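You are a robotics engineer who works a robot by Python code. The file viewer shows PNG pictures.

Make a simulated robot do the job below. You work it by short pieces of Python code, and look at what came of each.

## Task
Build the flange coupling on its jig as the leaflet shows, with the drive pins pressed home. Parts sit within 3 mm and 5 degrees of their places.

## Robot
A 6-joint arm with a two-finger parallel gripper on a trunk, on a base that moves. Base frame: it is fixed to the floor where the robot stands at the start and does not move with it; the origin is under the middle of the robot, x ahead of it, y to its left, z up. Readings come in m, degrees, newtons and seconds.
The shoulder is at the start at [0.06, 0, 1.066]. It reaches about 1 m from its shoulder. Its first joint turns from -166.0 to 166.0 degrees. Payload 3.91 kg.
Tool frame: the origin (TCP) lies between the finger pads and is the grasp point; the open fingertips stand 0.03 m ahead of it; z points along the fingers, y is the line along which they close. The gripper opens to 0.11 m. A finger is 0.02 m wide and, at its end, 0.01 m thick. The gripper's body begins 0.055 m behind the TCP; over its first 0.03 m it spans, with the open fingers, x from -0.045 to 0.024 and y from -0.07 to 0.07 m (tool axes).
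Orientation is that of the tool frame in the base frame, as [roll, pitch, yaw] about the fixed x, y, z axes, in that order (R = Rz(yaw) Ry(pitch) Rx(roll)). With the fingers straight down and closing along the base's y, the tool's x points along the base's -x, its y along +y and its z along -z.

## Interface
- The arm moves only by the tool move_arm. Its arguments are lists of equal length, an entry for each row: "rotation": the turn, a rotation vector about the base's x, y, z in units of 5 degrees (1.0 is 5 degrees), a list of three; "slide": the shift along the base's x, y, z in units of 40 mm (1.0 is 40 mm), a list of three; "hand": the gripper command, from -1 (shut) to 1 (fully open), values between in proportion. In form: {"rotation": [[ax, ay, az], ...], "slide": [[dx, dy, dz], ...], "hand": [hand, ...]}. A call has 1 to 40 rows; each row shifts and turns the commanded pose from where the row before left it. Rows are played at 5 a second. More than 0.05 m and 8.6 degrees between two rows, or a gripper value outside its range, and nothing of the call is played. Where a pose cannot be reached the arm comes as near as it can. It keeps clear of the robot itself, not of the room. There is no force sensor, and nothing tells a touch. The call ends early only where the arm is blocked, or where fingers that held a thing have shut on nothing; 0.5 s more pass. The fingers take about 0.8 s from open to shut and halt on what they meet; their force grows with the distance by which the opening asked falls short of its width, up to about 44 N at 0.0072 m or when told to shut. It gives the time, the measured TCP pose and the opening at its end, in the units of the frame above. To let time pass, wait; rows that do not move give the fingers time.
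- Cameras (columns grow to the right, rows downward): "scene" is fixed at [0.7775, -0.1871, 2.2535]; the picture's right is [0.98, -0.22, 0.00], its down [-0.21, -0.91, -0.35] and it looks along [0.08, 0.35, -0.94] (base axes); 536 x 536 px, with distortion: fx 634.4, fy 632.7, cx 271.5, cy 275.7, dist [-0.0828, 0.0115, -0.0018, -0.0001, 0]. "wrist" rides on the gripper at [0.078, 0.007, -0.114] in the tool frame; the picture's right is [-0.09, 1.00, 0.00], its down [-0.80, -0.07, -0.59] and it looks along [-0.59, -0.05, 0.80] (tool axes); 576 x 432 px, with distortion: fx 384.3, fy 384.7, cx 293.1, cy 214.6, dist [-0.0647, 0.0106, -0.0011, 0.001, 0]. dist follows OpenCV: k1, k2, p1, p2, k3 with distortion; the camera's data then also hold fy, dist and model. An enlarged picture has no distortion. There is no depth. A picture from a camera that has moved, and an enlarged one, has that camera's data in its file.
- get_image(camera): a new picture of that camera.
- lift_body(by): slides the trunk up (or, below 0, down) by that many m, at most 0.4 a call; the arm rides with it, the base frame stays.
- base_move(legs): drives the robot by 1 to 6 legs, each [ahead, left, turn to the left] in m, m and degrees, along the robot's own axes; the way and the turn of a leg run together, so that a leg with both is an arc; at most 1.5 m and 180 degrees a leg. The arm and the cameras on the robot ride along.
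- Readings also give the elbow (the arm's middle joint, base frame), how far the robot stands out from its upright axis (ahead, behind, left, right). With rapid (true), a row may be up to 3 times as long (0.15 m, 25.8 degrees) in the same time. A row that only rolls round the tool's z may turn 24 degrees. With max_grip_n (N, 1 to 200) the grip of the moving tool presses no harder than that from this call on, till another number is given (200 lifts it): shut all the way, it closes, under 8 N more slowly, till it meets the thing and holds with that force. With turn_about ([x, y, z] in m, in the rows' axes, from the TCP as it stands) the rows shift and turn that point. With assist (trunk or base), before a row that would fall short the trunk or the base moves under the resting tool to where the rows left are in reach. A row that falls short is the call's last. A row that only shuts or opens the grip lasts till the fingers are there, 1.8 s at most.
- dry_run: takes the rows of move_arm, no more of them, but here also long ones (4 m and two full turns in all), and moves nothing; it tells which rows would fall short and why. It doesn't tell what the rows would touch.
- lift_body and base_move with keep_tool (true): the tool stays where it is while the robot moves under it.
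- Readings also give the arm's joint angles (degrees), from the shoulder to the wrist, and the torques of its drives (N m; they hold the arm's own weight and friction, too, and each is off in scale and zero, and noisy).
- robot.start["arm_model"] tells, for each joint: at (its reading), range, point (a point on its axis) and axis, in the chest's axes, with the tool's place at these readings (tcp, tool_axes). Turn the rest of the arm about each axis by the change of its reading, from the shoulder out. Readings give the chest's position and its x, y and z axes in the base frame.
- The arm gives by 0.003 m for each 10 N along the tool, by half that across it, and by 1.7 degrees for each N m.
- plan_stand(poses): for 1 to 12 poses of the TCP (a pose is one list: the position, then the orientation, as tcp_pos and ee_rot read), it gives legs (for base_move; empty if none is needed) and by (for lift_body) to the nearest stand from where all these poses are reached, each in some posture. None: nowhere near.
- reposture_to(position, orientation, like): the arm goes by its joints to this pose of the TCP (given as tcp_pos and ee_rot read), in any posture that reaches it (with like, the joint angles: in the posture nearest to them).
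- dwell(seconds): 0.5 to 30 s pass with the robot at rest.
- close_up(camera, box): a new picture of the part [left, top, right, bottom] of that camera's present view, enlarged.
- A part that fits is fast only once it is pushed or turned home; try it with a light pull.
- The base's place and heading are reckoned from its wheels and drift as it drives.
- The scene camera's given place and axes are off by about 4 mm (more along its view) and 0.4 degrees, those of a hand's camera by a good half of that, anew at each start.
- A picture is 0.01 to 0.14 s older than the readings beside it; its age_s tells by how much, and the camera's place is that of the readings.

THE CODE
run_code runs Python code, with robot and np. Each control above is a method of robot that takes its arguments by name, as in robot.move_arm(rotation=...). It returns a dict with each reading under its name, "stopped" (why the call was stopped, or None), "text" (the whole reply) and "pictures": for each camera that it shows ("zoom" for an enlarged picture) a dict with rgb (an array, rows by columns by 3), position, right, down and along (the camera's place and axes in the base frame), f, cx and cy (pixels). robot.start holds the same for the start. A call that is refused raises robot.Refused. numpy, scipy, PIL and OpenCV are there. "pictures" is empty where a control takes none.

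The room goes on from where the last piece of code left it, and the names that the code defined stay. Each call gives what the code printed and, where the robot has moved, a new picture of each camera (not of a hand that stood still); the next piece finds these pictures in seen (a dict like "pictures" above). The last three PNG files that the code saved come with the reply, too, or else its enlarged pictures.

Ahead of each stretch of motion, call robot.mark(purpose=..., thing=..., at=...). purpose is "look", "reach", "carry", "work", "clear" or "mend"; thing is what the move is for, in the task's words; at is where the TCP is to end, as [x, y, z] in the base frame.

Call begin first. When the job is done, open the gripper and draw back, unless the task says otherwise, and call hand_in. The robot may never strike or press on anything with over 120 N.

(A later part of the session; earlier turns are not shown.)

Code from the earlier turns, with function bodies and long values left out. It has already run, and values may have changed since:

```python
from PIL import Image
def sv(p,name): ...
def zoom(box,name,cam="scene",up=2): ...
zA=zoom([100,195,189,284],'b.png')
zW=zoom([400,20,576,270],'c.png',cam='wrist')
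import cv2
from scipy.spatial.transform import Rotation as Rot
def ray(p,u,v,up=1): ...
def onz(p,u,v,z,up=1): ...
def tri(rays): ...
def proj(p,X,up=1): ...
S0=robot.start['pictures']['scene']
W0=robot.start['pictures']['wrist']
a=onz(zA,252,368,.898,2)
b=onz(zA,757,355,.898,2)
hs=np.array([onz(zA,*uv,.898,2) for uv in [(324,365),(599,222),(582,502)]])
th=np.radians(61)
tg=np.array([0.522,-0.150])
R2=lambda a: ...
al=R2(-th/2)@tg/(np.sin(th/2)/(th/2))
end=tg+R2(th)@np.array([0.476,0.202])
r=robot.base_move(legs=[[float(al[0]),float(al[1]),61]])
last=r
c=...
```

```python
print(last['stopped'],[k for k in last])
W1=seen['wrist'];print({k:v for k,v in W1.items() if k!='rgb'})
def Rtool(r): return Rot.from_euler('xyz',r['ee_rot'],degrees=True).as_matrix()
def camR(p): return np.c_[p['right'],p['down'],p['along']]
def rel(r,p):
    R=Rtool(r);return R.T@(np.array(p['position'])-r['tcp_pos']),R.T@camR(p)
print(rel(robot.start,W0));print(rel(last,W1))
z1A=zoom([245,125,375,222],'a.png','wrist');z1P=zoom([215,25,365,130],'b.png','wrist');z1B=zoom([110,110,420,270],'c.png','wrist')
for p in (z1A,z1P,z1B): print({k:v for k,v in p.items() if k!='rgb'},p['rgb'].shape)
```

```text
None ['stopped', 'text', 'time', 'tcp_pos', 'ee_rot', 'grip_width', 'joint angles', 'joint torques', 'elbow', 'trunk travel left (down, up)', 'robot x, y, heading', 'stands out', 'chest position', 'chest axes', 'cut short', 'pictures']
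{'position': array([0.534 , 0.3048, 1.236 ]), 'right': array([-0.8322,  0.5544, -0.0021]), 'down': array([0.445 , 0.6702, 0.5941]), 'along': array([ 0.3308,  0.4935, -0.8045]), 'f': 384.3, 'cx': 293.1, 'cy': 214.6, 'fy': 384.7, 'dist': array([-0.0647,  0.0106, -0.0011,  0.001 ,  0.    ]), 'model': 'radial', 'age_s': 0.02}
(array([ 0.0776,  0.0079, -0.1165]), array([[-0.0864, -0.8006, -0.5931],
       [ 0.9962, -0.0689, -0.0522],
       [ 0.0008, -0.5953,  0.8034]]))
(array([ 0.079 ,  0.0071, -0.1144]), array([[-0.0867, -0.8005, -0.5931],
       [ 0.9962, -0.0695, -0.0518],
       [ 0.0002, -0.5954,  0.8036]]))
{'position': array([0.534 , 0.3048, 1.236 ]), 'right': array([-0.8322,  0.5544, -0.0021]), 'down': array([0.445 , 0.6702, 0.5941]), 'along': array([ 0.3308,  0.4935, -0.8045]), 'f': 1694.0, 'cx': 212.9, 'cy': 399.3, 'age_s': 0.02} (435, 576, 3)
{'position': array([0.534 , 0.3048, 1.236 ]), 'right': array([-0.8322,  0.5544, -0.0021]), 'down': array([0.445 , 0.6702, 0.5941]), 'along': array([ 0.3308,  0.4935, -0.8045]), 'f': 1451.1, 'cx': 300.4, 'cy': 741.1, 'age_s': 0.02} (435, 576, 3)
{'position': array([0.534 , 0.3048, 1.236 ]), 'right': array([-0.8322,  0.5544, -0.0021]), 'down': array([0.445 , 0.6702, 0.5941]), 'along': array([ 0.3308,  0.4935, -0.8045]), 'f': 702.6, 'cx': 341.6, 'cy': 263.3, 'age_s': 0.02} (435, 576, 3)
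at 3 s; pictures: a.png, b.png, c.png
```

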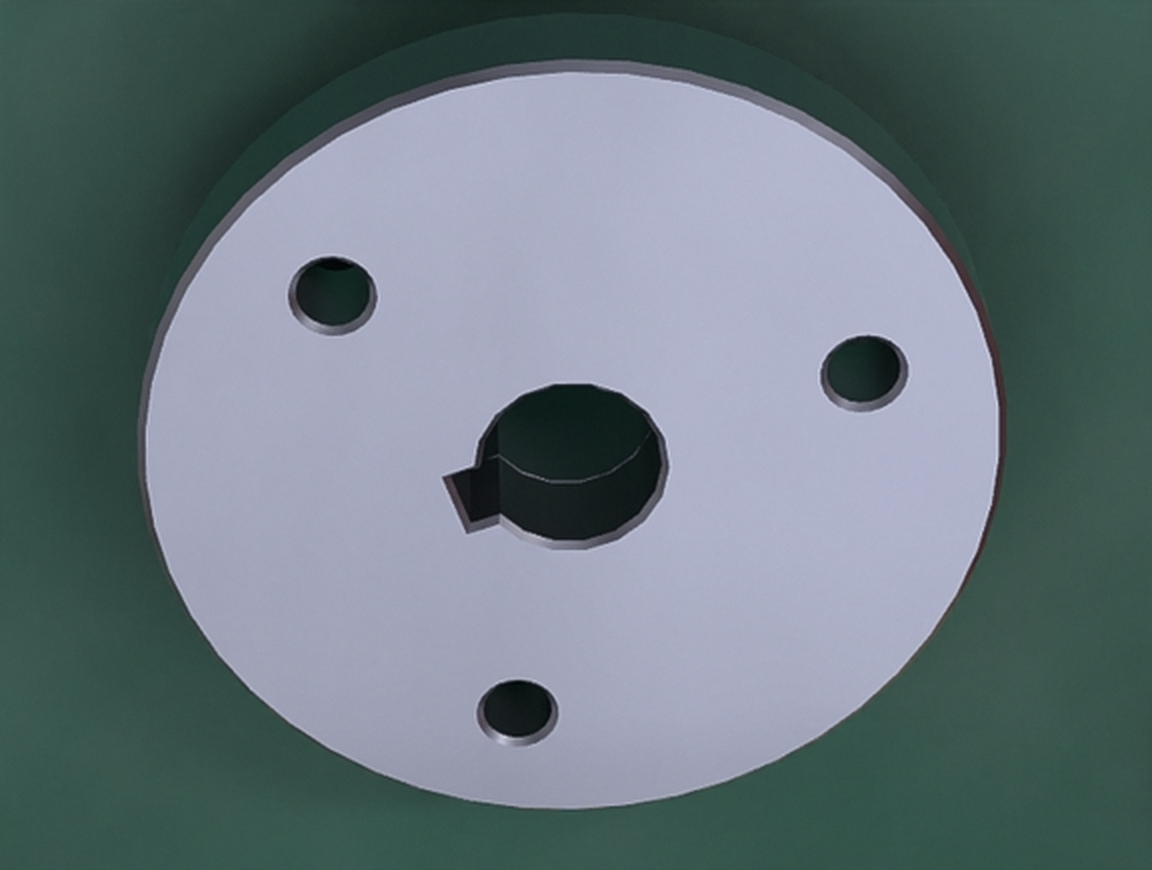

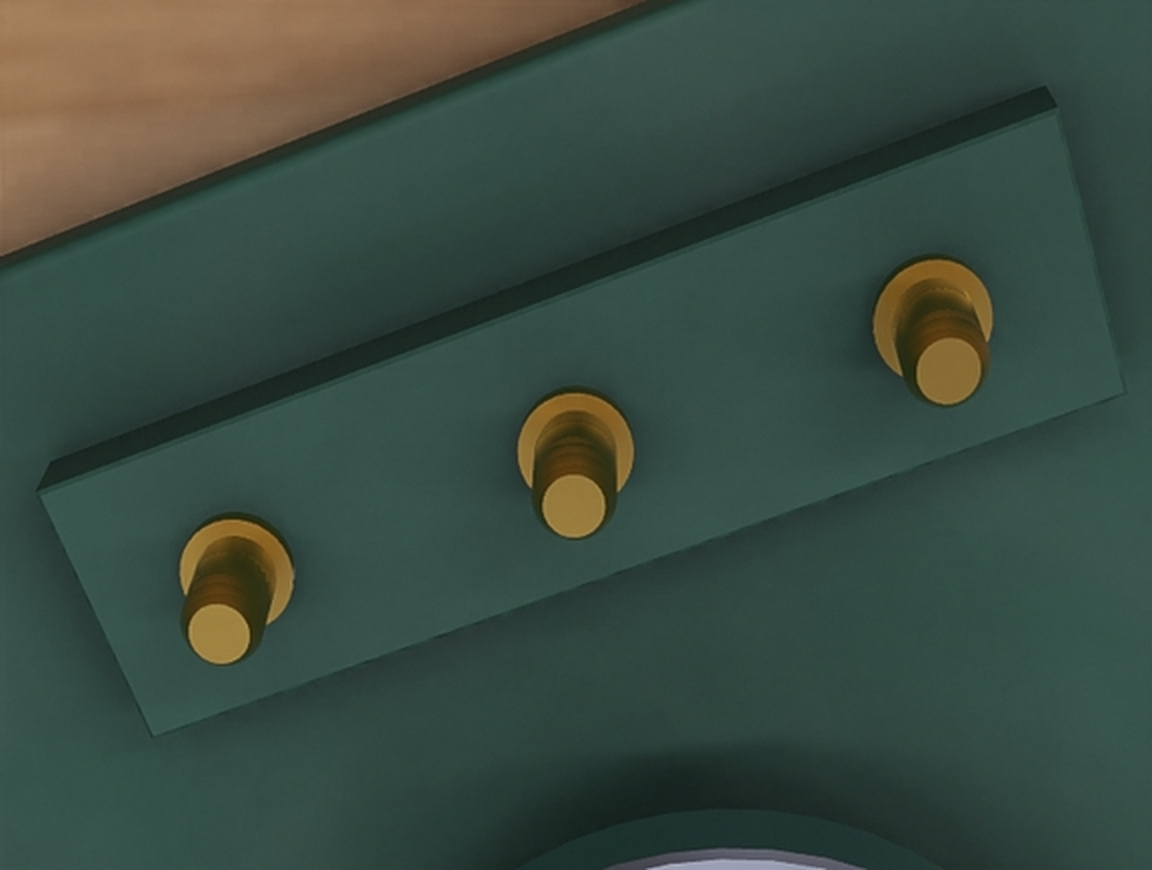

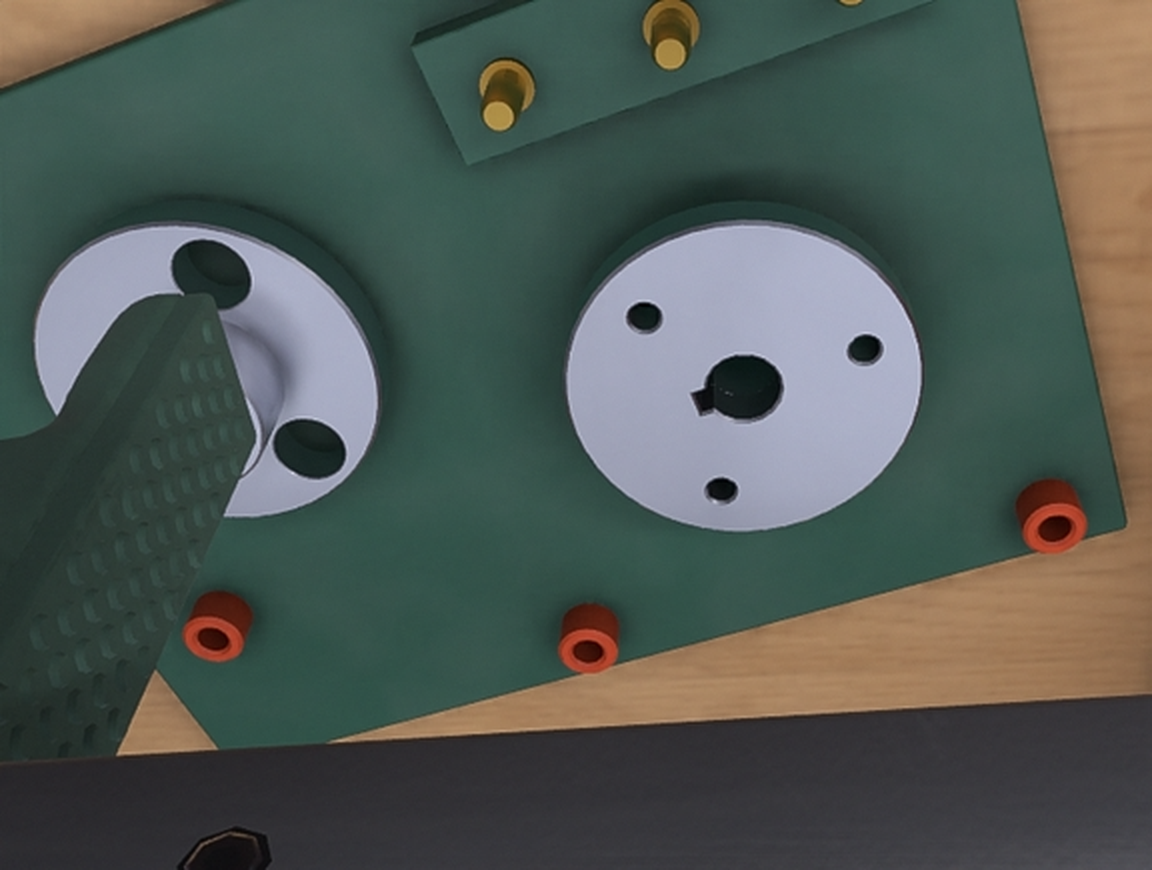

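```python
from scipy.ndimage import map_coordinates,gaussian_filter
from scipy.optimize import least_squares
from PIL import ImageDraw
def chan(p,mode):
    a=np.array(p['rgb']).astype(float)
    if mode=='gray': return a.mean(2)
    if mode=='r': return a[...,0]
    if mode=='b': return a[...,2]
    if mode=='rb': return a[...,0]-a[...,2]
    if mode=='rg': return a[...,0]-a[...,1]
def fitcirc(p,c,rad,sign,mode='gray',win=0.001,arc=None,n=120,it=3,fixr=False,sig=0.7):
    # horizontal circle at height c[2]; sign=+1: inside brighter
    g=gaussian_filter(chan(p,mode),sig);c=np.array(c,float)
    ang=np.linspace(0,2*np.pi,n,endpoint=False) if arc is None else np.radians(np.linspace(arc[0],arc[1],n))
    for k in range(it):
        s=np.linspace(-win,win,61);pts=[];st=[]
        for a in ang:
            d=np.array([np.cos(a),np.sin(a),0]);X=c+np.outer(rad+s,d);uv=proj(p,X)
            if uv.min()<2 or uv[:,0].max()>g.shape[1]-3 or uv[:,1].max()>g.shape[0]-3: continue
            v=map_coordinates(g,[uv[:,1],uv[:,0]],order=3,prefilter=False);dv=-sign*np.gradient(v);i=np.argmax(dv)
            if 0<i<60 and dv[i]>0: pts.append(X[i]);st.append(dv[i])
        pts=np.array(pts);st=np.array(st);pts=pts[st>0.25*np.median(st)]
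        if fixr:
            f=lambda q:np.linalg.norm(pts[:,:2]-q[:2],axis=1)-rad
            o=least_squares(f,c[:2],loss='cauchy',f_scale=0.00008,x_scale=1e-3,gtol=1e-14);c[:2]=o.x
        else:
            f=lambda q:np.linalg.norm(pts[:,:2]-q[:2],axis=1)-q[2]
            o=least_squares(f,[c[0],c[1],rad],loss='cauchy',f_scale=0.00008,x_scale=1e-3,gtol=1e-14);c[:2]=o.x[:2];rad=o.x[2]
        win=max(win*0.6,0.0004)
    return c,rad,np.median(np.abs(o.fun)),len(pts)
def overlay(p,circs=(),pts=(),name='o.png',up=2,lines=()):
    im=Image.fromarray(np.array(p['rgb']).astype(np.uint8));im=im.resize((im.width*up,im.height*up),Image.LANCZOS);d=ImageDraw.Draw(im)
    for c,rad in circs:
        a=np.linspace(0,2*np.pi,90);uv=proj(p,np.array(c)+rad*np.c_[np.cos(a),np.sin(a),0*a],up)
        for u,v in uv: d.ellipse([u-.8,v-.8,u+.8,v+.8],fill=(255,255,0))
    for X in pts:
        u,v=proj(p,X,up)[0];d.line([u-5,v,u+5,v],fill=(255,0,255));d.line([u,v-5,u,v+5],fill=(255,0,255))
    for A,B in lines:
        uv=proj(p,np.array([A,B]),up);d.line(list(uv.ravel()),fill=(0,255,255))
    im.save(name)
def flangeA(p,uvs,z,up=2):
    hs=[fitcirc(p,onz(p,*uv,z,up),0.0049,-1) for uv in uvs]
    H=np.array([h[0] for h in hs]);c=H.mean(0)
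    o=fitcirc(p,c,0.049,1)
    print('holes',H,[round(h[1],5) for h in hs],'\nctr',c,'R',np.linalg.norm(H-c,axis=1)*1000,'ang',np.degrees(np.arctan2((H-c)[:,1],(H-c)[:,0])),'\nouter',o)
    return H,o
H1,o1=flangeA(z1A,[(864,372),(517,712),(333,295)],.898)
Hs,os_=flangeA(zA,[(324,365),(599,222),(582,502)],.898)
for n,a,b in [('pin1',(948,370),(898,310)),('pin2',(574,506),(818,459)),('hold far',(1125,392),(949,218)),('hold near',(1057,108),(836,200)),('hold near bot',(1046,87),(817,190))]:
    print(n,*tri([ray(z1P,*a,2),ray(zW,*b,2)]))
print(tri([ray(z1A,333,295,2),ray(zW,969,577,2)]))
zFL=zoom([120,135,216,207],'a.png','wrist');zFR=zoom([400,115,496,187],'b.png','wrist')
```

```text
holes [[0.5984 0.4897 0.898 ]
 [0.6566 0.5075 0.898 ]
 [0.643  0.4482 0.898 ]] [np.float64(0.00495), np.float64(0.00494), np.float64(0.00495)] 
ctr [0.6326 0.4818 0.898 ] R [35.1946 35.1008 35.1656] ang [167.005   47.0385 -72.8459] 
outer (array([0.6326, 0.4817, 0.898 ]), np.float64(0.04916881631608907), np.float64(4.020813011505753e-05), 120)
holes [[0.5847 0.5139 0.898 ]
 [0.6425 0.5328 0.898 ]
 [0.6299 0.473  0.898 ]] [np.float64(0.00493), np.float64(0.00493), np.float64(0.0049)] 
ctr [0.619  0.5066 0.898 ] R [35.1039 35.2154 35.2675] ang [167.9748  48.1775 -72.0806] 
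outer (array([0.619 , 0.5066, 0.898 ]), np.float64(0.049253030519590936), np.float64(0.00010846306907805192), 120)
pin1 [0.5507 0.4118 0.888 ] [np.float64(0.0061638563548536114), np.float64(0.006163856354853638)]
pin2 [0.5955 0.4004 0.889 ] [np.float64(0.006150342366431359), np.float64(0.006150342366431418)]
hold far [0.5351 0.4342 0.8621] [np.float64(0.00617044427594541), np.float64(0.0061704442759452065)]
hold near [0.5265 0.3997 0.8643] [np.float64(0.006117646058300021), np.float64(0.00611764605830003)]
hold near bot [0.5266 0.3993 0.8537] [np.float64(0.005889470448042534), np.float64(0.00588947044804268)]
(array([0.6415, 0.4569, 0.89  ]), [np.float64(0.006655148261599214), np.float64(0.006655148261599238)])
at 3 s; pictures: a.png, b.png
```

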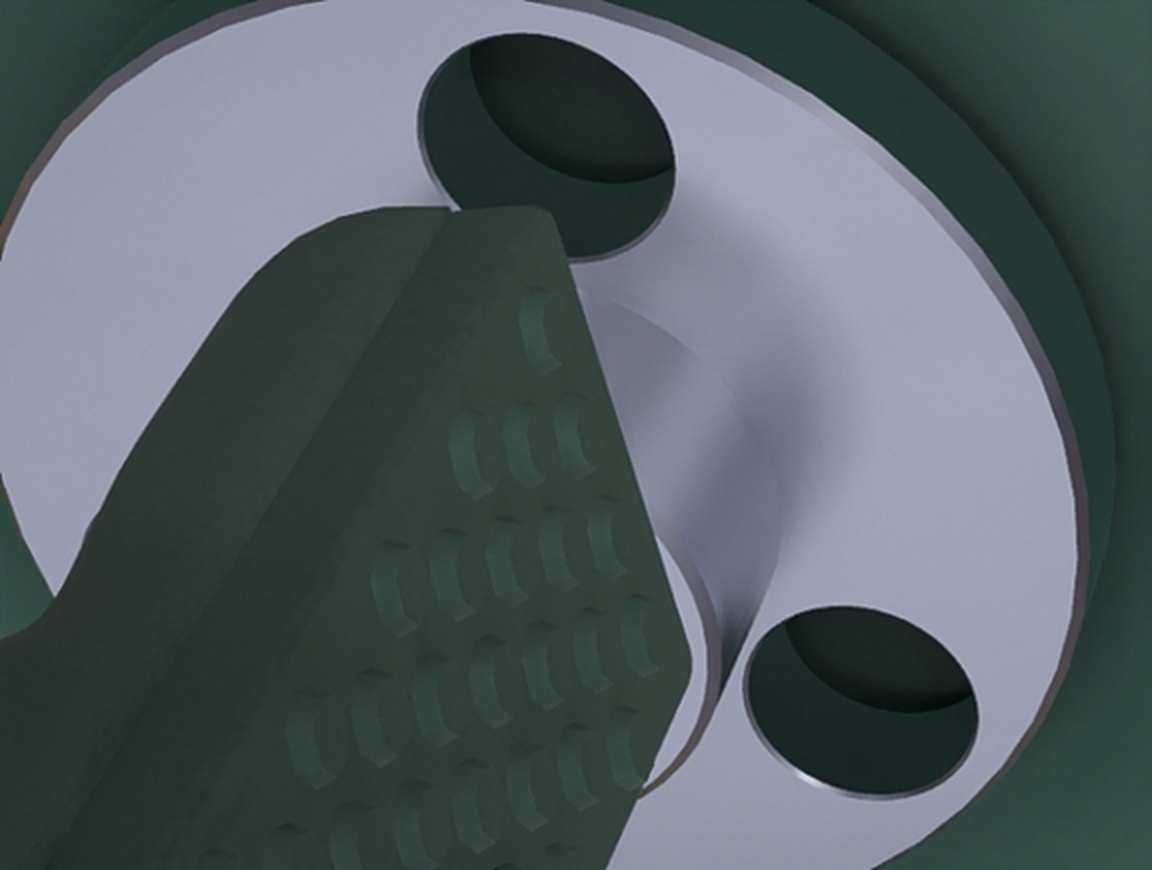

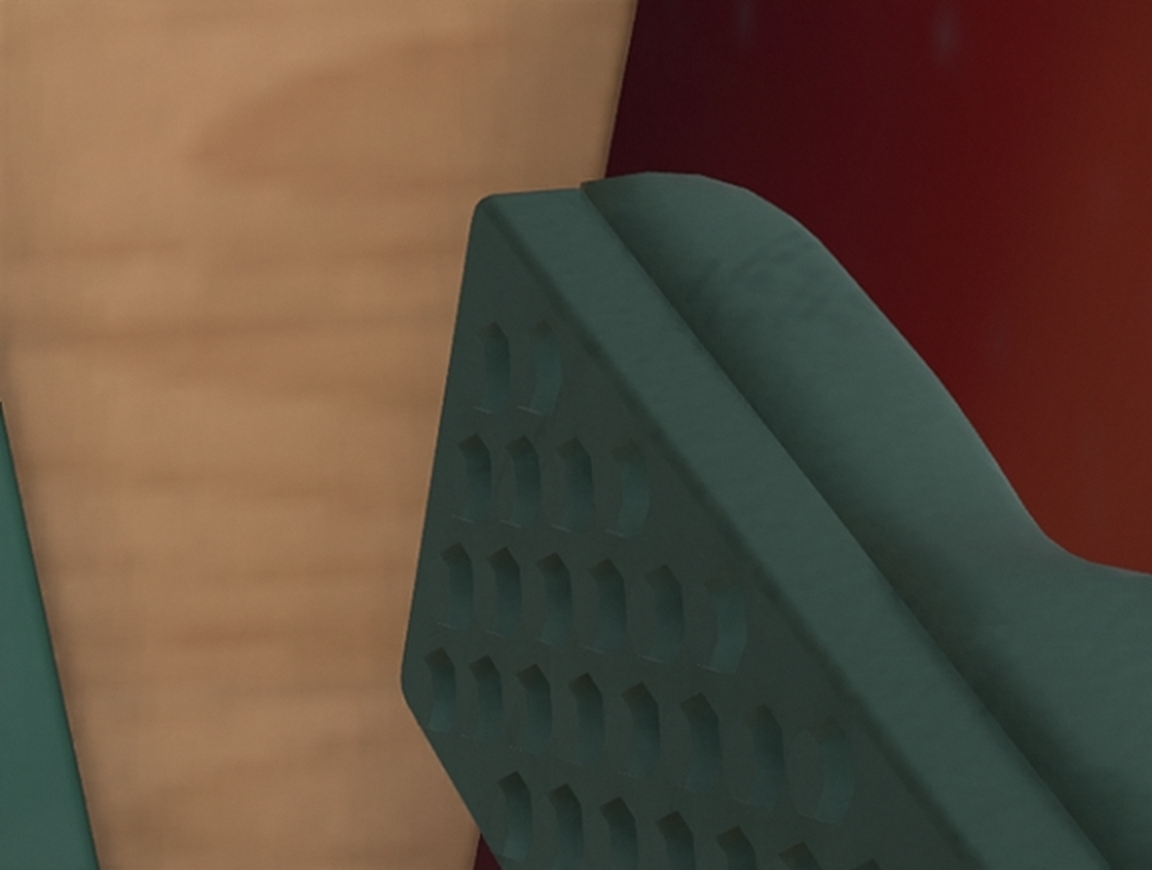

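```python
Rtc=Rot.from_matrix((rel(robot.start,W0)[1]+rel(last,W1)[1])/2).as_matrix();ptc=np.array([0.078,0.007,-0.114])
def toolcam(p,Rt=None,pt=None):
    Rt=Rtc if Rt is None else Rt;pt=ptc if pt is None else pt
    q=dict(p);q['position']=pt;q['right'],q['down'],q['along']=Rt.T;return q
for a,b in [((550,206),(475,195)),((695,672),(398,690))]:
    o,d1=ray(toolcam(zFL),*a,2);o,d2=ray(toolcam(zFR),*b,2)
    s=np.linalg.lstsq(np.c_[-d1,d2],[0,0.11,0],rcond=None)[0];print(o+s[0]*d1,o+s[1]*d2)
def Rdown(psi): return Rot.from_euler('xyz',[180,0,psi],degrees=True).as_matrix()
print(Rdown(-118.7))
def rows_to(p0,R0,wps,h0,vmax=0.04,amax=7.5):
    # wps: list of (pos,R,hand[,vmax]); linear legs
    rot=[];sl=[];hd=[]
    for w in wps:
        p1,R1,h1=w[:3];v=w[3] if len(w)>3 else vmax
        dp=np.array(p1)-p0;rv=Rot.from_matrix(R1@R0.T).as_rotvec(degrees=True)
        n=max(1,int(np.ceil(np.linalg.norm(dp)/v-1e-6)),int(np.ceil(np.linalg.norm(rv)/amax-1e-6)))
        for i in range(n):
            rot.append(list(map(float,rv/n/5)));sl.append(list(map(float,dp/n/0.04)));hd.append(float(h0+(h1-h0)*(i+1)/n))
        p0=np.array(p1);R0=R1;h0=h1
    return dict(rotation=rot,slide=sl,hand=hd)
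rw=rows_to(np.array(last['tcp_pos']),Rtool(last),[([0.6323,0.4812,0.975],Rdown(-13),1),([0.6323,0.4812,0.91],Rdown(-13),1),([1.075,0.16,0.98],Rdown(-119),1)],1)
print(len(rw['hand']));print(robot.dry_run(**rw)['text'])
```

```text
[ 0.0112 -0.0511  0.0258] [0.011  0.0589 0.0257]
[-0.008  -0.0511  0.0257] [-0.0081  0.0589  0.0256]
[[-0.4802 -0.8771 -0.    ]
 [-0.8771  0.4802  0.    ]
 [-0.      0.     -1.    ]]
32
every row is in reach
at 3 s; pictures: scene, wrist
```

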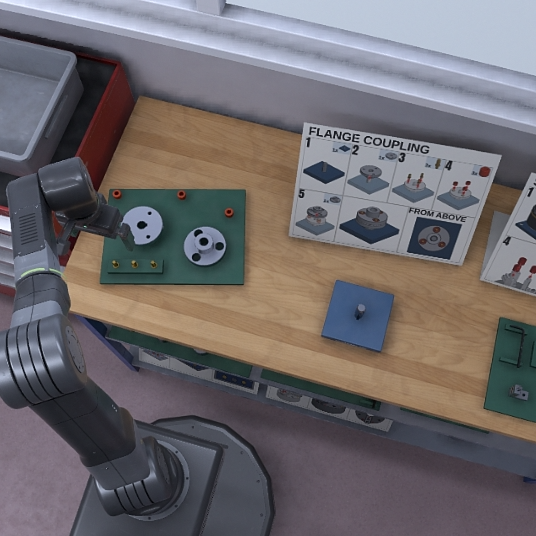

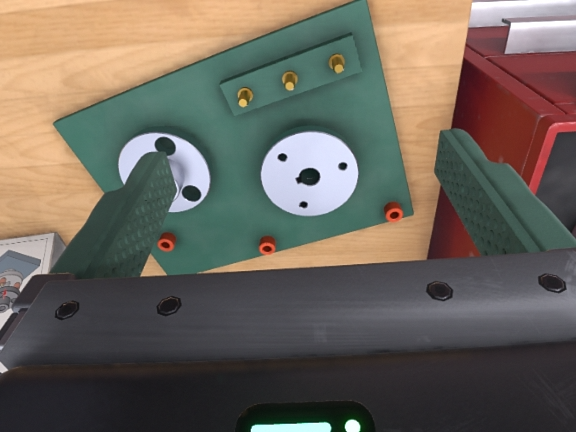

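```python
CP=np.array([0.5780,0.3702,1.1217]);CR=Rtool(last);CH=1.0
LOG=[dict(r=last,cp=CP.copy(),cr=CR.copy(),cam={k:v for k,v in W1.items() if k!='rgb'})]
def hw(w): return float(np.clip(w/0.055-1,-1,1))
def plan(pts,R1=None,h1=None,v=0.04,a=0.014,wmax=8.0,blend=0.03,rspan=(0,1),hspan=(0,1),vend=None):
    P=[CP.copy()]+[np.array(p,float) for p in pts];R1=CR if R1 is None else R1;h1=CH if h1 is None else h1
    D=[P[0]]
    for i in range(1,len(P)-1):
        u=P[i-1]-P[i];w=P[i+1]-P[i];lu,lw=np.linalg.norm(u),np.linalg.norm(w)
        A=P[i]+u/lu*min(blend,lu*0.5);B=P[i]+w/lw*min(blend,lw*0.5)
        D+=[(1-t)**2*A+2*t*(1-t)*P[i]+t*t*B for t in np.linspace(0,1,15)]
    D=np.array(D+[P[-1]]);s=np.r_[0,np.cumsum(np.linalg.norm(np.diff(D,axis=0),axis=1)+1e-9)];L=s[-1]
    rv=Rot.from_matrix(R1@CR.T).as_rotvec(degrees=True);ang=np.linalg.norm(rv)
    for n in range(1,41):
        k=np.arange(n);st=np.minimum(np.minimum((k+.7),(n-k-.3)),max(v/a,0.7));f=np.r_[0,np.cumsum(st)]/st.sum()
        fr=np.clip((f-rspan[0])/(rspan[1]-rspan[0]),0,1)
        if np.diff(f).max()*L<=v+1e-6 and f[1]*L<=a+1e-6 and np.diff(fr).max()*ang<=wmax: break
    X=np.c_[[np.interp(f*L,s,D[:,j]) for j in range(3)]].T
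    fh=np.clip((f-hspan[0])/(hspan[1]-hspan[0]),0,1)
    return dict(rotation=(np.outer(np.diff(fr),rv)/5).tolist(),slide=(np.diff(X,axis=0)/0.04).tolist(),hand=np.clip(CH+(h1-CH)*fh[1:],-1,1).tolist()),P[-1],R1,h1
def report(r):
    global last,WP
    last=r
    WP=r['pictures'].get('wrist') or robot.get_image(camera='wrist')['pictures']['wrist']
    LOG.append(dict(r={k:v for k,v in r.items() if k!='pictures'},cp=CP.copy(),cr=CR.copy(),cam={k:v for k,v in WP.items() if k!='rgb'}))
    Rc=camR(WP)@Rtc.T
    print('#%d t=%.1f'%(len(LOG)-1,r['time']),'stopped',r['stopped'],'cmd',CP,'tcp-cmd mm',np.round((np.array(r['tcp_pos'])-CP)*1000,1),'cam-cmd',np.round((WP['position']-Rc@ptc-CP)*1000,1),'rot',r['ee_rot'],'drot',np.round(Rot.from_matrix(Rc@CR.T).as_rotvec(degrees=True),2),'w',r['grip_width'])
    print('   q',r['joint angles'],'tau',r['joint torques'],'trunk',r['trunk travel left (down, up)'],{k:v for k,v in r.items() if k not in robot.start})
def go(pts,R1=None,h1=None,extra={},**kw):
    global CP,CR,CH
    rw,p,R,h=plan(pts,R1,h1,**kw)
    r=robot.move_arm(**rw,**extra);CP,CR,CH=p,R,h;report(r);return r
def grip(h,**extra):
    global CH
    r=robot.move_arm(rotation=[[0,0,0]],slide=[[0,0,0]],hand=[h],**extra);CH=h;report(r);return r
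def mark(pu,th,at): robot.mark(purpose=pu,thing=th,at=[float(x) for x in at])
mark("reach","keyed flange",[0.636,0.4795,0.912])
go([[0.636,0.4795,1.0],[0.636,0.4795,0.96]],Rdown(-13),1,rspan=(0,0.9));
```

```text
#1 t=8.1 stopped None cmd [0.636  0.4795 0.96  ] tcp-cmd mm [-0.6 -1.8  0. ] cam-cmd [-1.3 -1.9 -0.1] rot [179.6, -0.3, -13.0] drot [-0.51 -0.15 -0.06] w 0.1097
   q [-27.3, 48.2, 0.0, 72.1, -0.2, 60.0, -78.3] tau [-0.03, -23.42, -1.21, -7.59, -0.83, -0.09, 0.21] trunk [-0.481, 0.059] {"joints allow a turn about the tool's z of": [250.0, -90.0]}
at 8 s; pictures: scene, wrist
```

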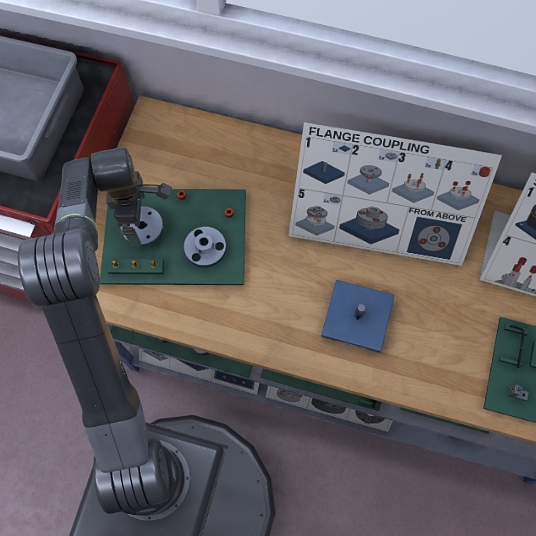

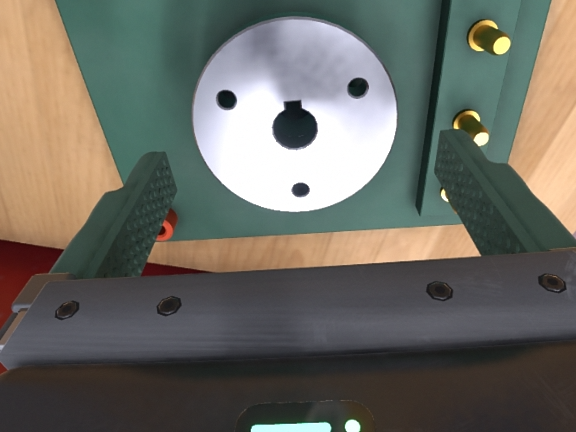

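```python
z2A=zoom([150,5,440,222],'a.png','wrist');z2P=zoom([400,10,576,160],'b.png','wrist')
def conv(p,uv,q,z=0.9): return tuple(proj(q,onz(p,*uv,z),2)[0])
H2,o2=flangeA(z2A,[conv(WP,uv,z2A) for uv in [(300.5,189.5),(226.5,100),(358,88)]],.898)
print(z2A['position'])
overlay(z2A,[(o2[0],o2[1])]+[(h,0.00495) for h in H2],name='a.png')
```

```text
holes [[0.6001 0.4841 0.898 ]
 [0.6587 0.5022 0.898 ]
 [0.645  0.4423 0.898 ]] [np.float64(0.00493), np.float64(0.00499), np.float64(0.00501)] 
ctr [0.6346 0.4762 0.898 ] R [35.3775 35.4711 35.4371] ang [167.1167  47.1403 -73.0025] 
outer (array([0.6346, 0.4761, 0.898 ]), np.float64(0.04956646045672427), np.float64(3.918320211611717e-05), 118)
[0.7088 0.4542 1.0743]
at 8 s; pictures: b.png, a.png
```

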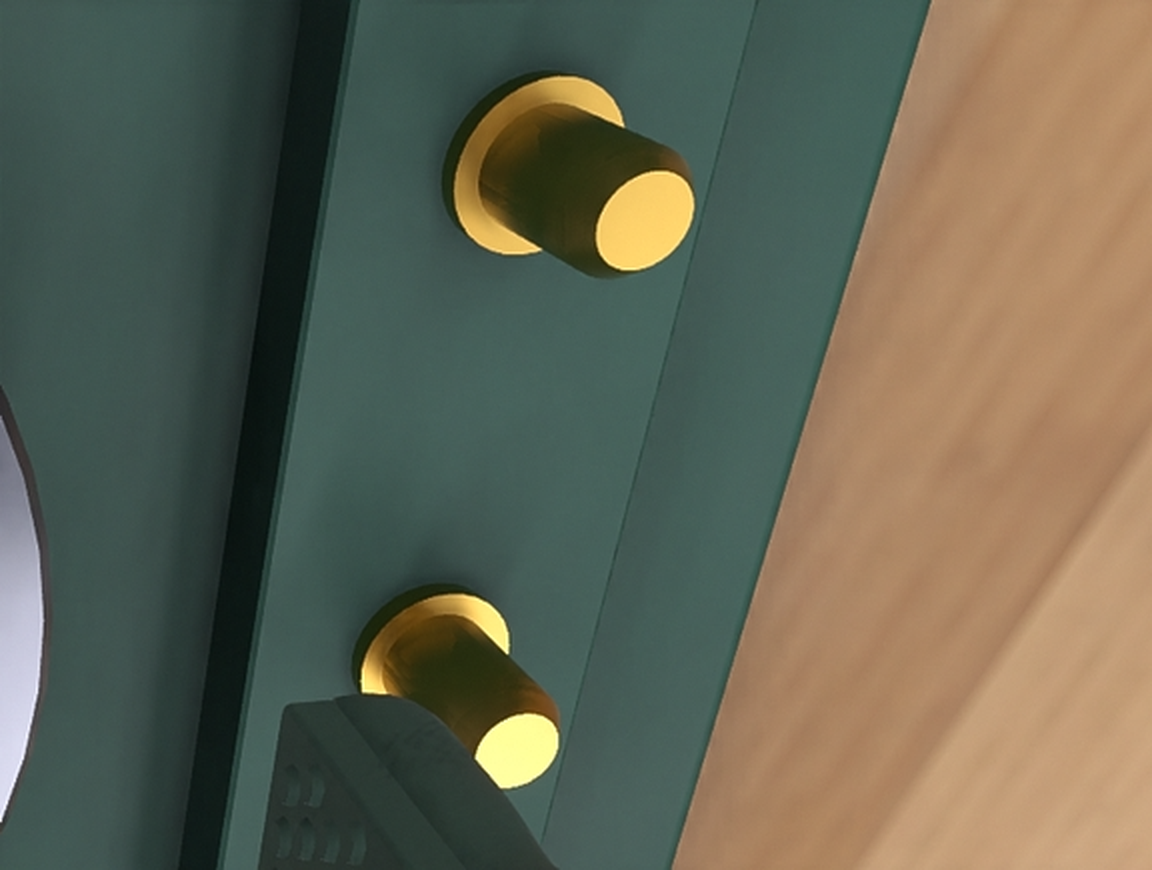

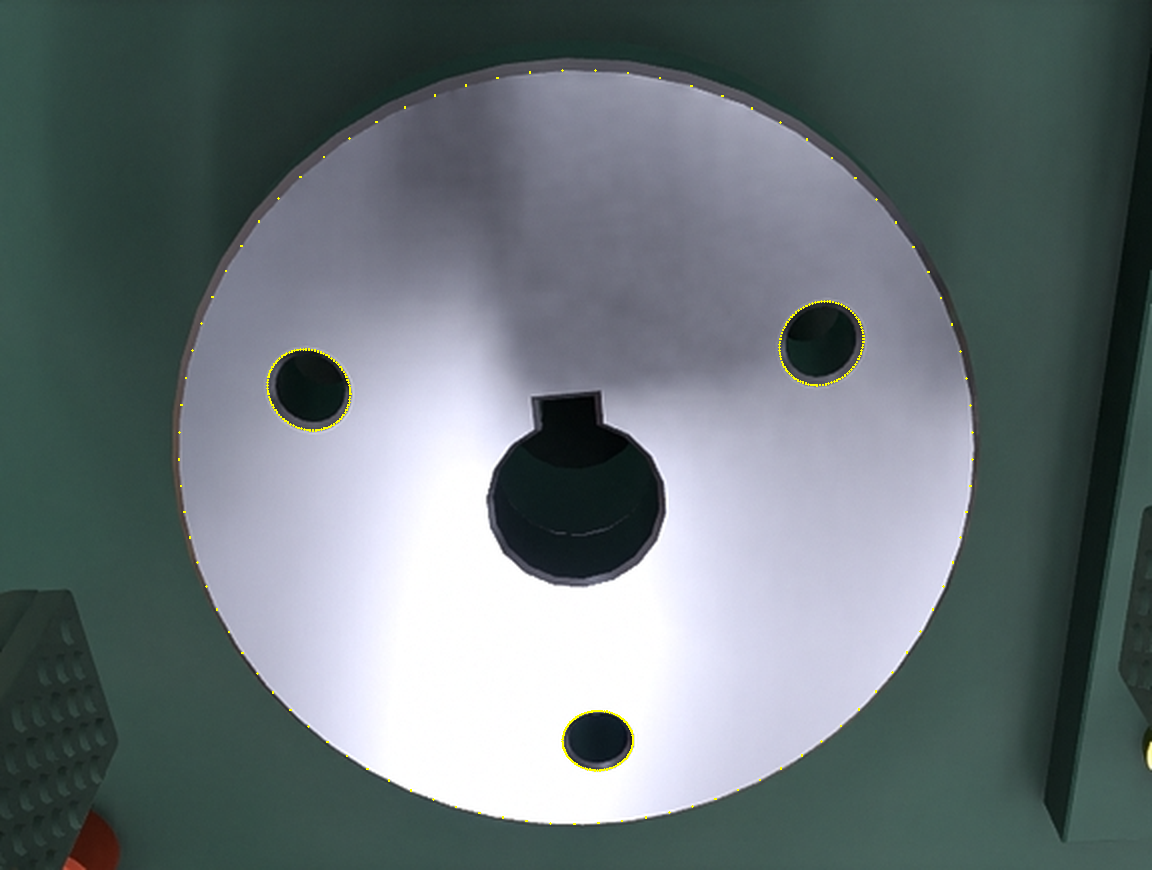

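```python
dcam=np.array([-0.0006,-0.00387,0.0025])
def cor(p):
    q=dict(p);q['position']=np.array(p['position'])+camR(p)@Rtc.T@dcam;return q
H1,o1=flangeA(cor(z1A),[(864,372),(517,712),(333,295)],.897)
H2,o2=flangeA(cor(z2A),[(598,740),(309,389),(821,342)],.8975)
for n,a,b in [('pin3',(219,633),(645,220)),('pin2',(574,506),(516,750)),('collar3',(237,572),(538,165))]:
    print(n,*tri([ray(cor(z1P),*a,2),ray(cor(z2P),*b,2)]))
def zat(p,uv,xy,up=2):
    o,d=ray(p,*uv,up);s=(np.array(xy[:2])-o[:2])@d[:2]/(d[:2]@d[:2]);return o+s*d
def zcyl(p,uv,c,rad,up=2,near=True):
    o,d=ray(p,*uv,up);w=o[:2]-np.array(c[:2]);a=d[:2]@d[:2];b=w@d[:2];cc=w@w-rad**2;s=(-b+(-1 if near else 1)*np.sqrt(b*b-a*cc))/a;return o+s*d
print('flange bottom',zcyl(cor(z1A),(578,13),o1[0],0.05),'bore line',zcyl(cor(z1A),(570,483),o1[0],0.0104,near=False))
print('holder corner',tri([ray(cor(z1P),1125,392,2),ray(cor(z2A),1064,840,2)]))
X=tri([ray(cor(z1P),1125,392,2),ray(cor(z2A),1064,840,2)])[0];print('mat',zat(cor(z2A),(1044,803),X))
print([onz(cor(z2A),*uv,.8975,2)-o2[0] for uv in [(531,396),(602,390),(486,500),(666,500)]])
```

```text
holes [[0.6018 0.4875 0.897 ]
 [0.6597 0.5052 0.897 ]
 [0.6462 0.4462 0.897 ]] [np.float64(0.00493), np.float64(0.00492), np.float64(0.00493)] 
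ctr [0.6359 0.4796 0.897 ] R [35.0386 34.9457 35.01  ] ang [167.0049  47.0385 -72.8468] 
outer (array([0.6359, 0.4796, 0.897 ]), np.float64(0.04895112657180927), np.float64(4.010795944269299e-05), 120)
holes [[0.6017 0.4876 0.8975]
 [0.6596 0.5055 0.8975]
 [0.646  0.4463 0.8975]] [np.float64(0.00487), np.float64(0.00493), np.float64(0.00495)] 
ctr [0.6358 0.4798 0.8975] R [34.9691 35.0617 35.0278] ang [167.117   47.1404 -73.0024] 
outer (array([0.6358, 0.4798, 0.8975]), np.float64(0.04899535704719158), np.float64(4.000393845632333e-05), 118)
pin3 [0.6448 0.381  0.8955] [np.float64(2.55936906877719e-05), np.float64(2.5593690688003126e-05)]
pin2 [0.6012 0.3919 0.8955] [np.float64(6.629814810493849e-05), np.float64(6.629814810491204e-05)]
collar3 [0.6448 0.3808 0.8748] [np.float64(4.078849160564219e-05), np.float64(4.078849160579138e-05)]
flange bottom [0.6082 0.4379 0.8842] bore line [0.6411 0.4886 0.8832]
holder corner (array([0.5424, 0.4237, 0.8716]), [np.float64(4.74921870990901e-05), np.float64(4.749218709884892e-05)])
mat [0.5423 0.424  0.8605]
[array([0.015 , 0.0009, 0.    ]), array([ 0.013 , -0.0074,  0.    ]), array([0.0042, 0.0105, 0.    ]), array([-0.0028, -0.0109,  0.    ])]
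at 8 s; pictures: none, as the robot has not moved
```

```python
def tcp_cam(p=None):
    p=WP if p is None else p
    Rc=camR(p)@Rtc.T;return np.array(p['position'])-Rc@ptc,Rc
go([[0.6365,0.4808,0.9095]],v=0.02,a=0.01)
z3A=zoom([130,10,480,272],'a.png','wrist')
H3,o3=flangeA(cor(z3A),proj(cor(z3A),H2,2),.8975)
T,R=tcp_cam();print('in tool',R.T@(o3[0]-T))
```

```text
#2 t=9.3 stopped None cmd [0.6365 0.4808 0.9095] tcp-cmd mm [-0.1 -0.7  0. ] cam-cmd [-1.  -1.6  2.4] rot [179.6, -0.4, -13.0] drot [-0.48 -0.14 -0.1 ] w 0.1097
   q [-27.1, 52.6, 0.0, 73.0, -0.2, 54.6, -78.4] tau [0.4, -24.39, -1.04, -7.39, -0.75, -0.18, 0.22] trunk [-0.481, 0.059] {"joints allow a turn about the tool's z of": [250.0, -90.0]}
holes [[0.6004 0.4881 0.8975]
 [0.6587 0.5059 0.8975]
 [0.6451 0.4466 0.8975]] [np.float64(0.00417), np.float64(0.00432), np.float64(0.00435)] 
ctr [0.6347 0.4802 0.8975] R [35.2449 35.1641 35.1939] ang [167.0245  47.0045 -72.8715] 
outer (array([0.634 , 0.4804, 0.8975]), np.float64(0.04960312963776964), np.float64(4.053050022209334e-05), 78)
in tool [-0.0018 -0.0009  0.0144]
at 9 s; pictures: scene, wrist, a.png
```

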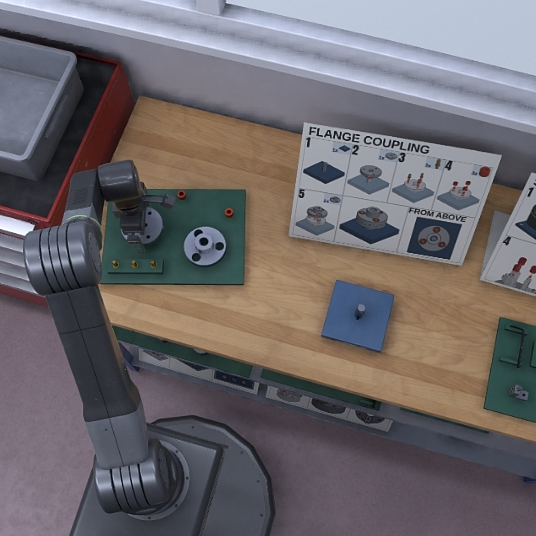

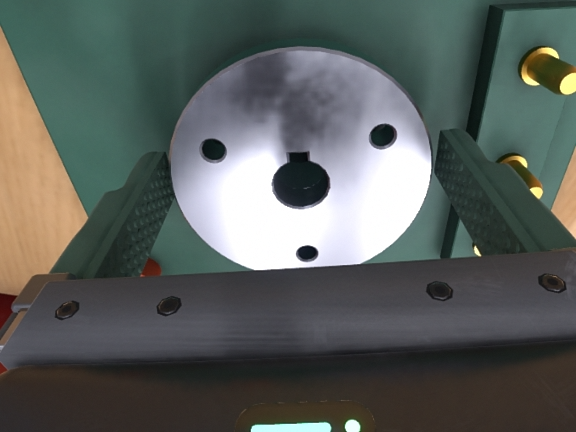

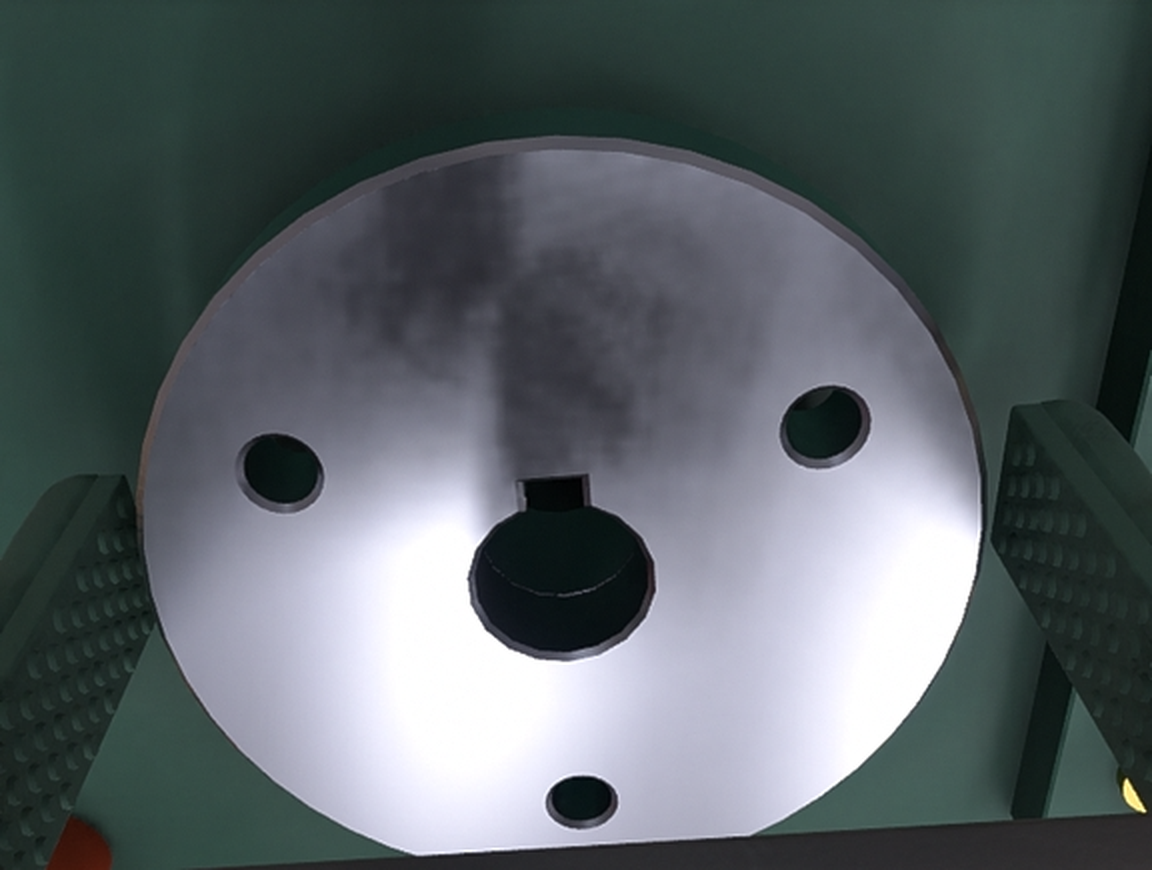

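```python
grip(-1)
print(last['text'])
z3B=zoom([130,10,480,272],'a.png','wrist')
```

```text
#3 t=10.3 stopped None cmd [0.6365 0.4808 0.9095] tcp-cmd mm [-0.2 -0.8  0. ] cam-cmd [-0.3 -1.3  0.7] rot [179.9, 0.2, -13.1] drot [-0.02  0.1  -0.2 ] w 0.0989
   q [-27.1, 52.5, 0.0, 73.3, 0.2, 54.1, -78.6] tau [-0.59, -23.84, -1.2, -6.9, -0.61, -0.09, 0.21] trunk [-0.481, 0.059] {"joints allow a turn about the tool's z of": [250.0, -90.0]}
time: 10.3
tcp_pos: [0.6363, 0.48, 0.9095]
ee_rot: [179.9, 0.2, -13.1]
grip_width: 0.0989
joint angles: [-27.1, 52.5, 0.0, 73.3, 0.2, 54.1, -78.6]
joint torques: [-0.59, -23.84, -1.2, -6.9, -0.61, -0.09, 0.21]
elbow: [0.5625, 0.2163, 1.3681]
joints allow a turn about the tool's z of: [250.0, -90.0]
trunk travel left (down, up): [-0.481, 0.059]
robot x, y, heading: [0.5297, -0.146, 61.2]
stands out: [0.667, 0.28, 0.316, 0.28]
chest position: [0.5274, -0.1451, 1.0668]
chest axes: [[0.479, 0.8778, -0.0015], [-0.8778, 0.479, -0.0008], [0.0, 0.0017, 1.0]]
at 10 s; pictures: scene, wrist, a.png
```

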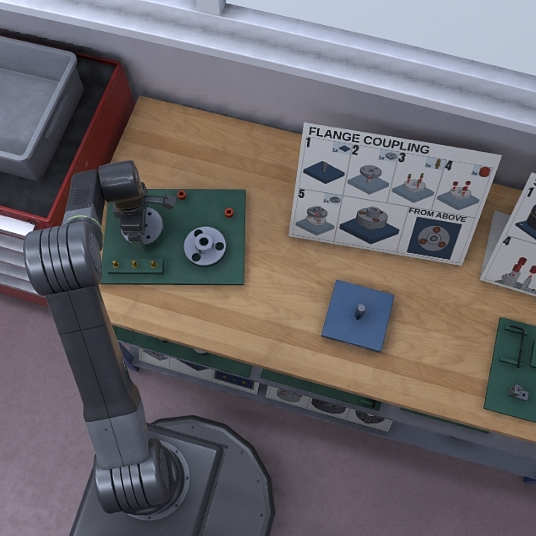

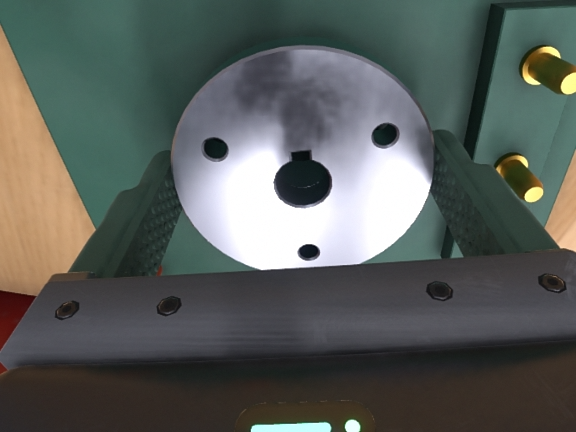

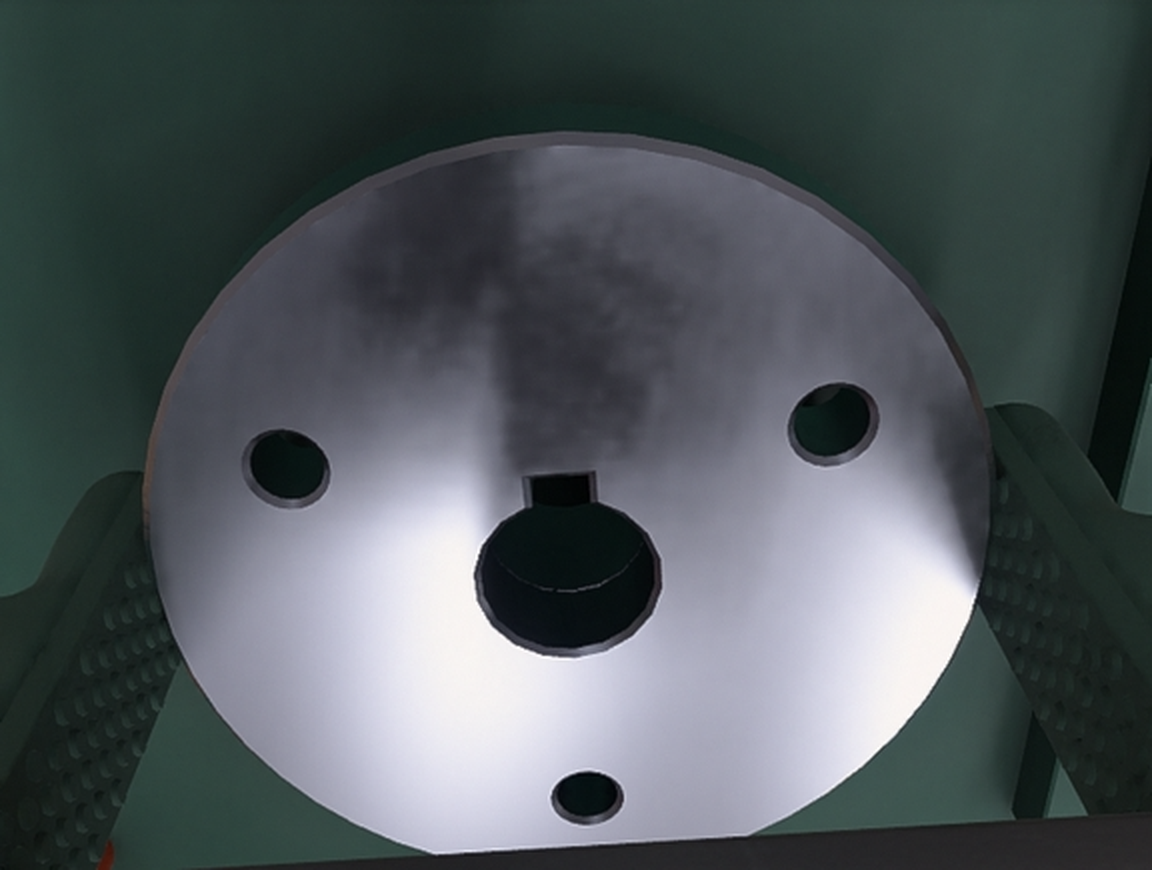

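```python
J=np.array([1.075,0.154,0.87]);psiJ=-118.75
nv=np.array([np.cos(np.radians(psiJ+180)),np.sin(np.radians(psiJ+180)),0]);tv=np.array([nv[1],-nv[0],0]);Z=np.array([0,0,1.])
def atz(p,z): return np.array([p[0],p[1],z])
mark("carry","keyed flange",atz(J,0.92))
go([atz(CP,0.995),atz(J-0.095*tv+0.012*nv,0.995)],Rdown(psiJ),rspan=(0.12,1),blend=0.04,a=0.012);
```

```text
#4 t=12.4 stopped stopped in row 8: the held thing left the tool; the commanded pose is now the measured one cmd [0.9975 0.2102 0.995 ] tcp-cmd mm [-253.4  187.1    1.3] cam-cmd [-252.3  187.3    1.5] rot [179.9, 0.2, -45.9] drot [ 0.23  0.18 72.74] w 0.0
   q [-14.5, 39.7, 0.0, 80.8, 0.4, 59.3, -58.4] tau [0.49, -19.97, -1.23, -7.37, -0.83, -0.04, 0.24] trunk [-0.481, 0.059] {"joints allow a turn about the tool's z of": [230.0, -110.0], 'stopped in row 8': 'the held thing left the tool; the commanded pose is now the measured one'}
at 12 s; pictures: scene, wrist
```

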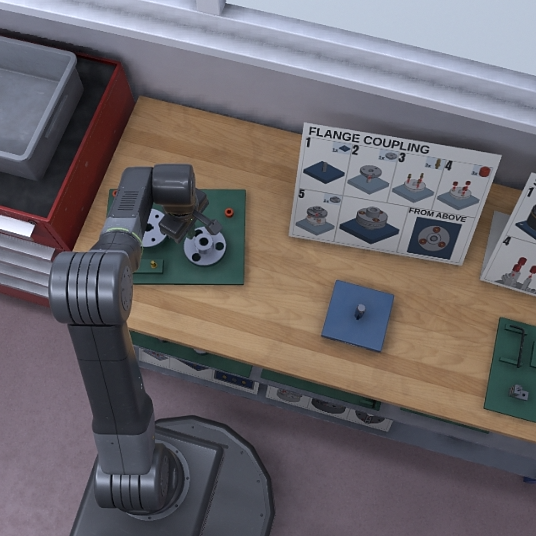

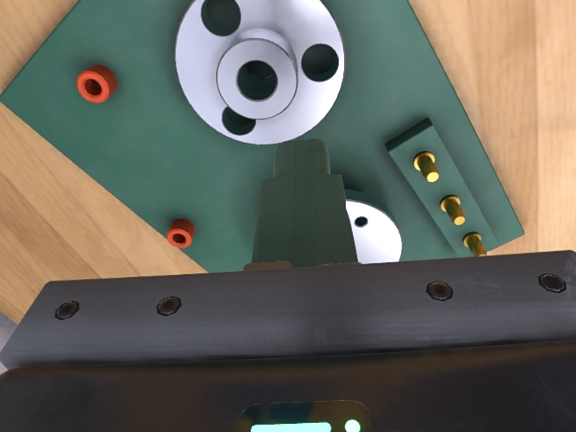

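```python
print(last['text'])
T,R=tcp_cam();CP=(T+np.array(last['tcp_pos']))/2;CR=R
zs=zoom([105,185,194,274],'a.png');z4A=zoom([310,170,440,268],'b.png','wrist');z4B=zoom([150,0,370,165],'c.png','wrist')
z4P=robot.close_up(camera='wrist',box=[370,110,570,260])['pictures']['zoom']
z4b3=robot.close_up(camera='wrist',box=[50,48,146,120])['pictures']['zoom']
z4b2=robot.close_up(camera='wrist',box=[132,198,228,270])['pictures']['zoom']
z4F=robot.close_up(camera='wrist',box=[254,120,350,192])['pictures']['zoom']
```

```text
time: 12.4
tcp_pos: [0.7441, 0.3973, 0.9963]
ee_rot: [179.9, 0.2, -45.9]
grip_width: 0.0
joint angles: [-14.5, 39.7, 0.0, 80.8, 0.4, 59.3, -58.4]
joint torques: [0.49, -19.97, -1.23, -7.37, -0.83, -0.04, 0.24]
elbow: [0.6145, 0.1358, 1.4264]
joints allow a turn about the tool's z of: [230.0, -110.0]
trunk travel left (down, up): [-0.481, 0.059]
robot x, y, heading: [0.5297, -0.146, 61.2]
stands out: [0.643, 0.28, 0.28, 0.28]
chest position: [0.5275, -0.1454, 1.0668]
chest axes: [[0.4789, 0.8779, -0.0013], [-0.8779, 0.4789, -0.0005], [0.0002, 0.0014, 1.0]]
stopped in row 8: the held thing left the tool; the commanded pose is now the measured one
at 12 s; pictures: a.png, b.png, c.png
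```

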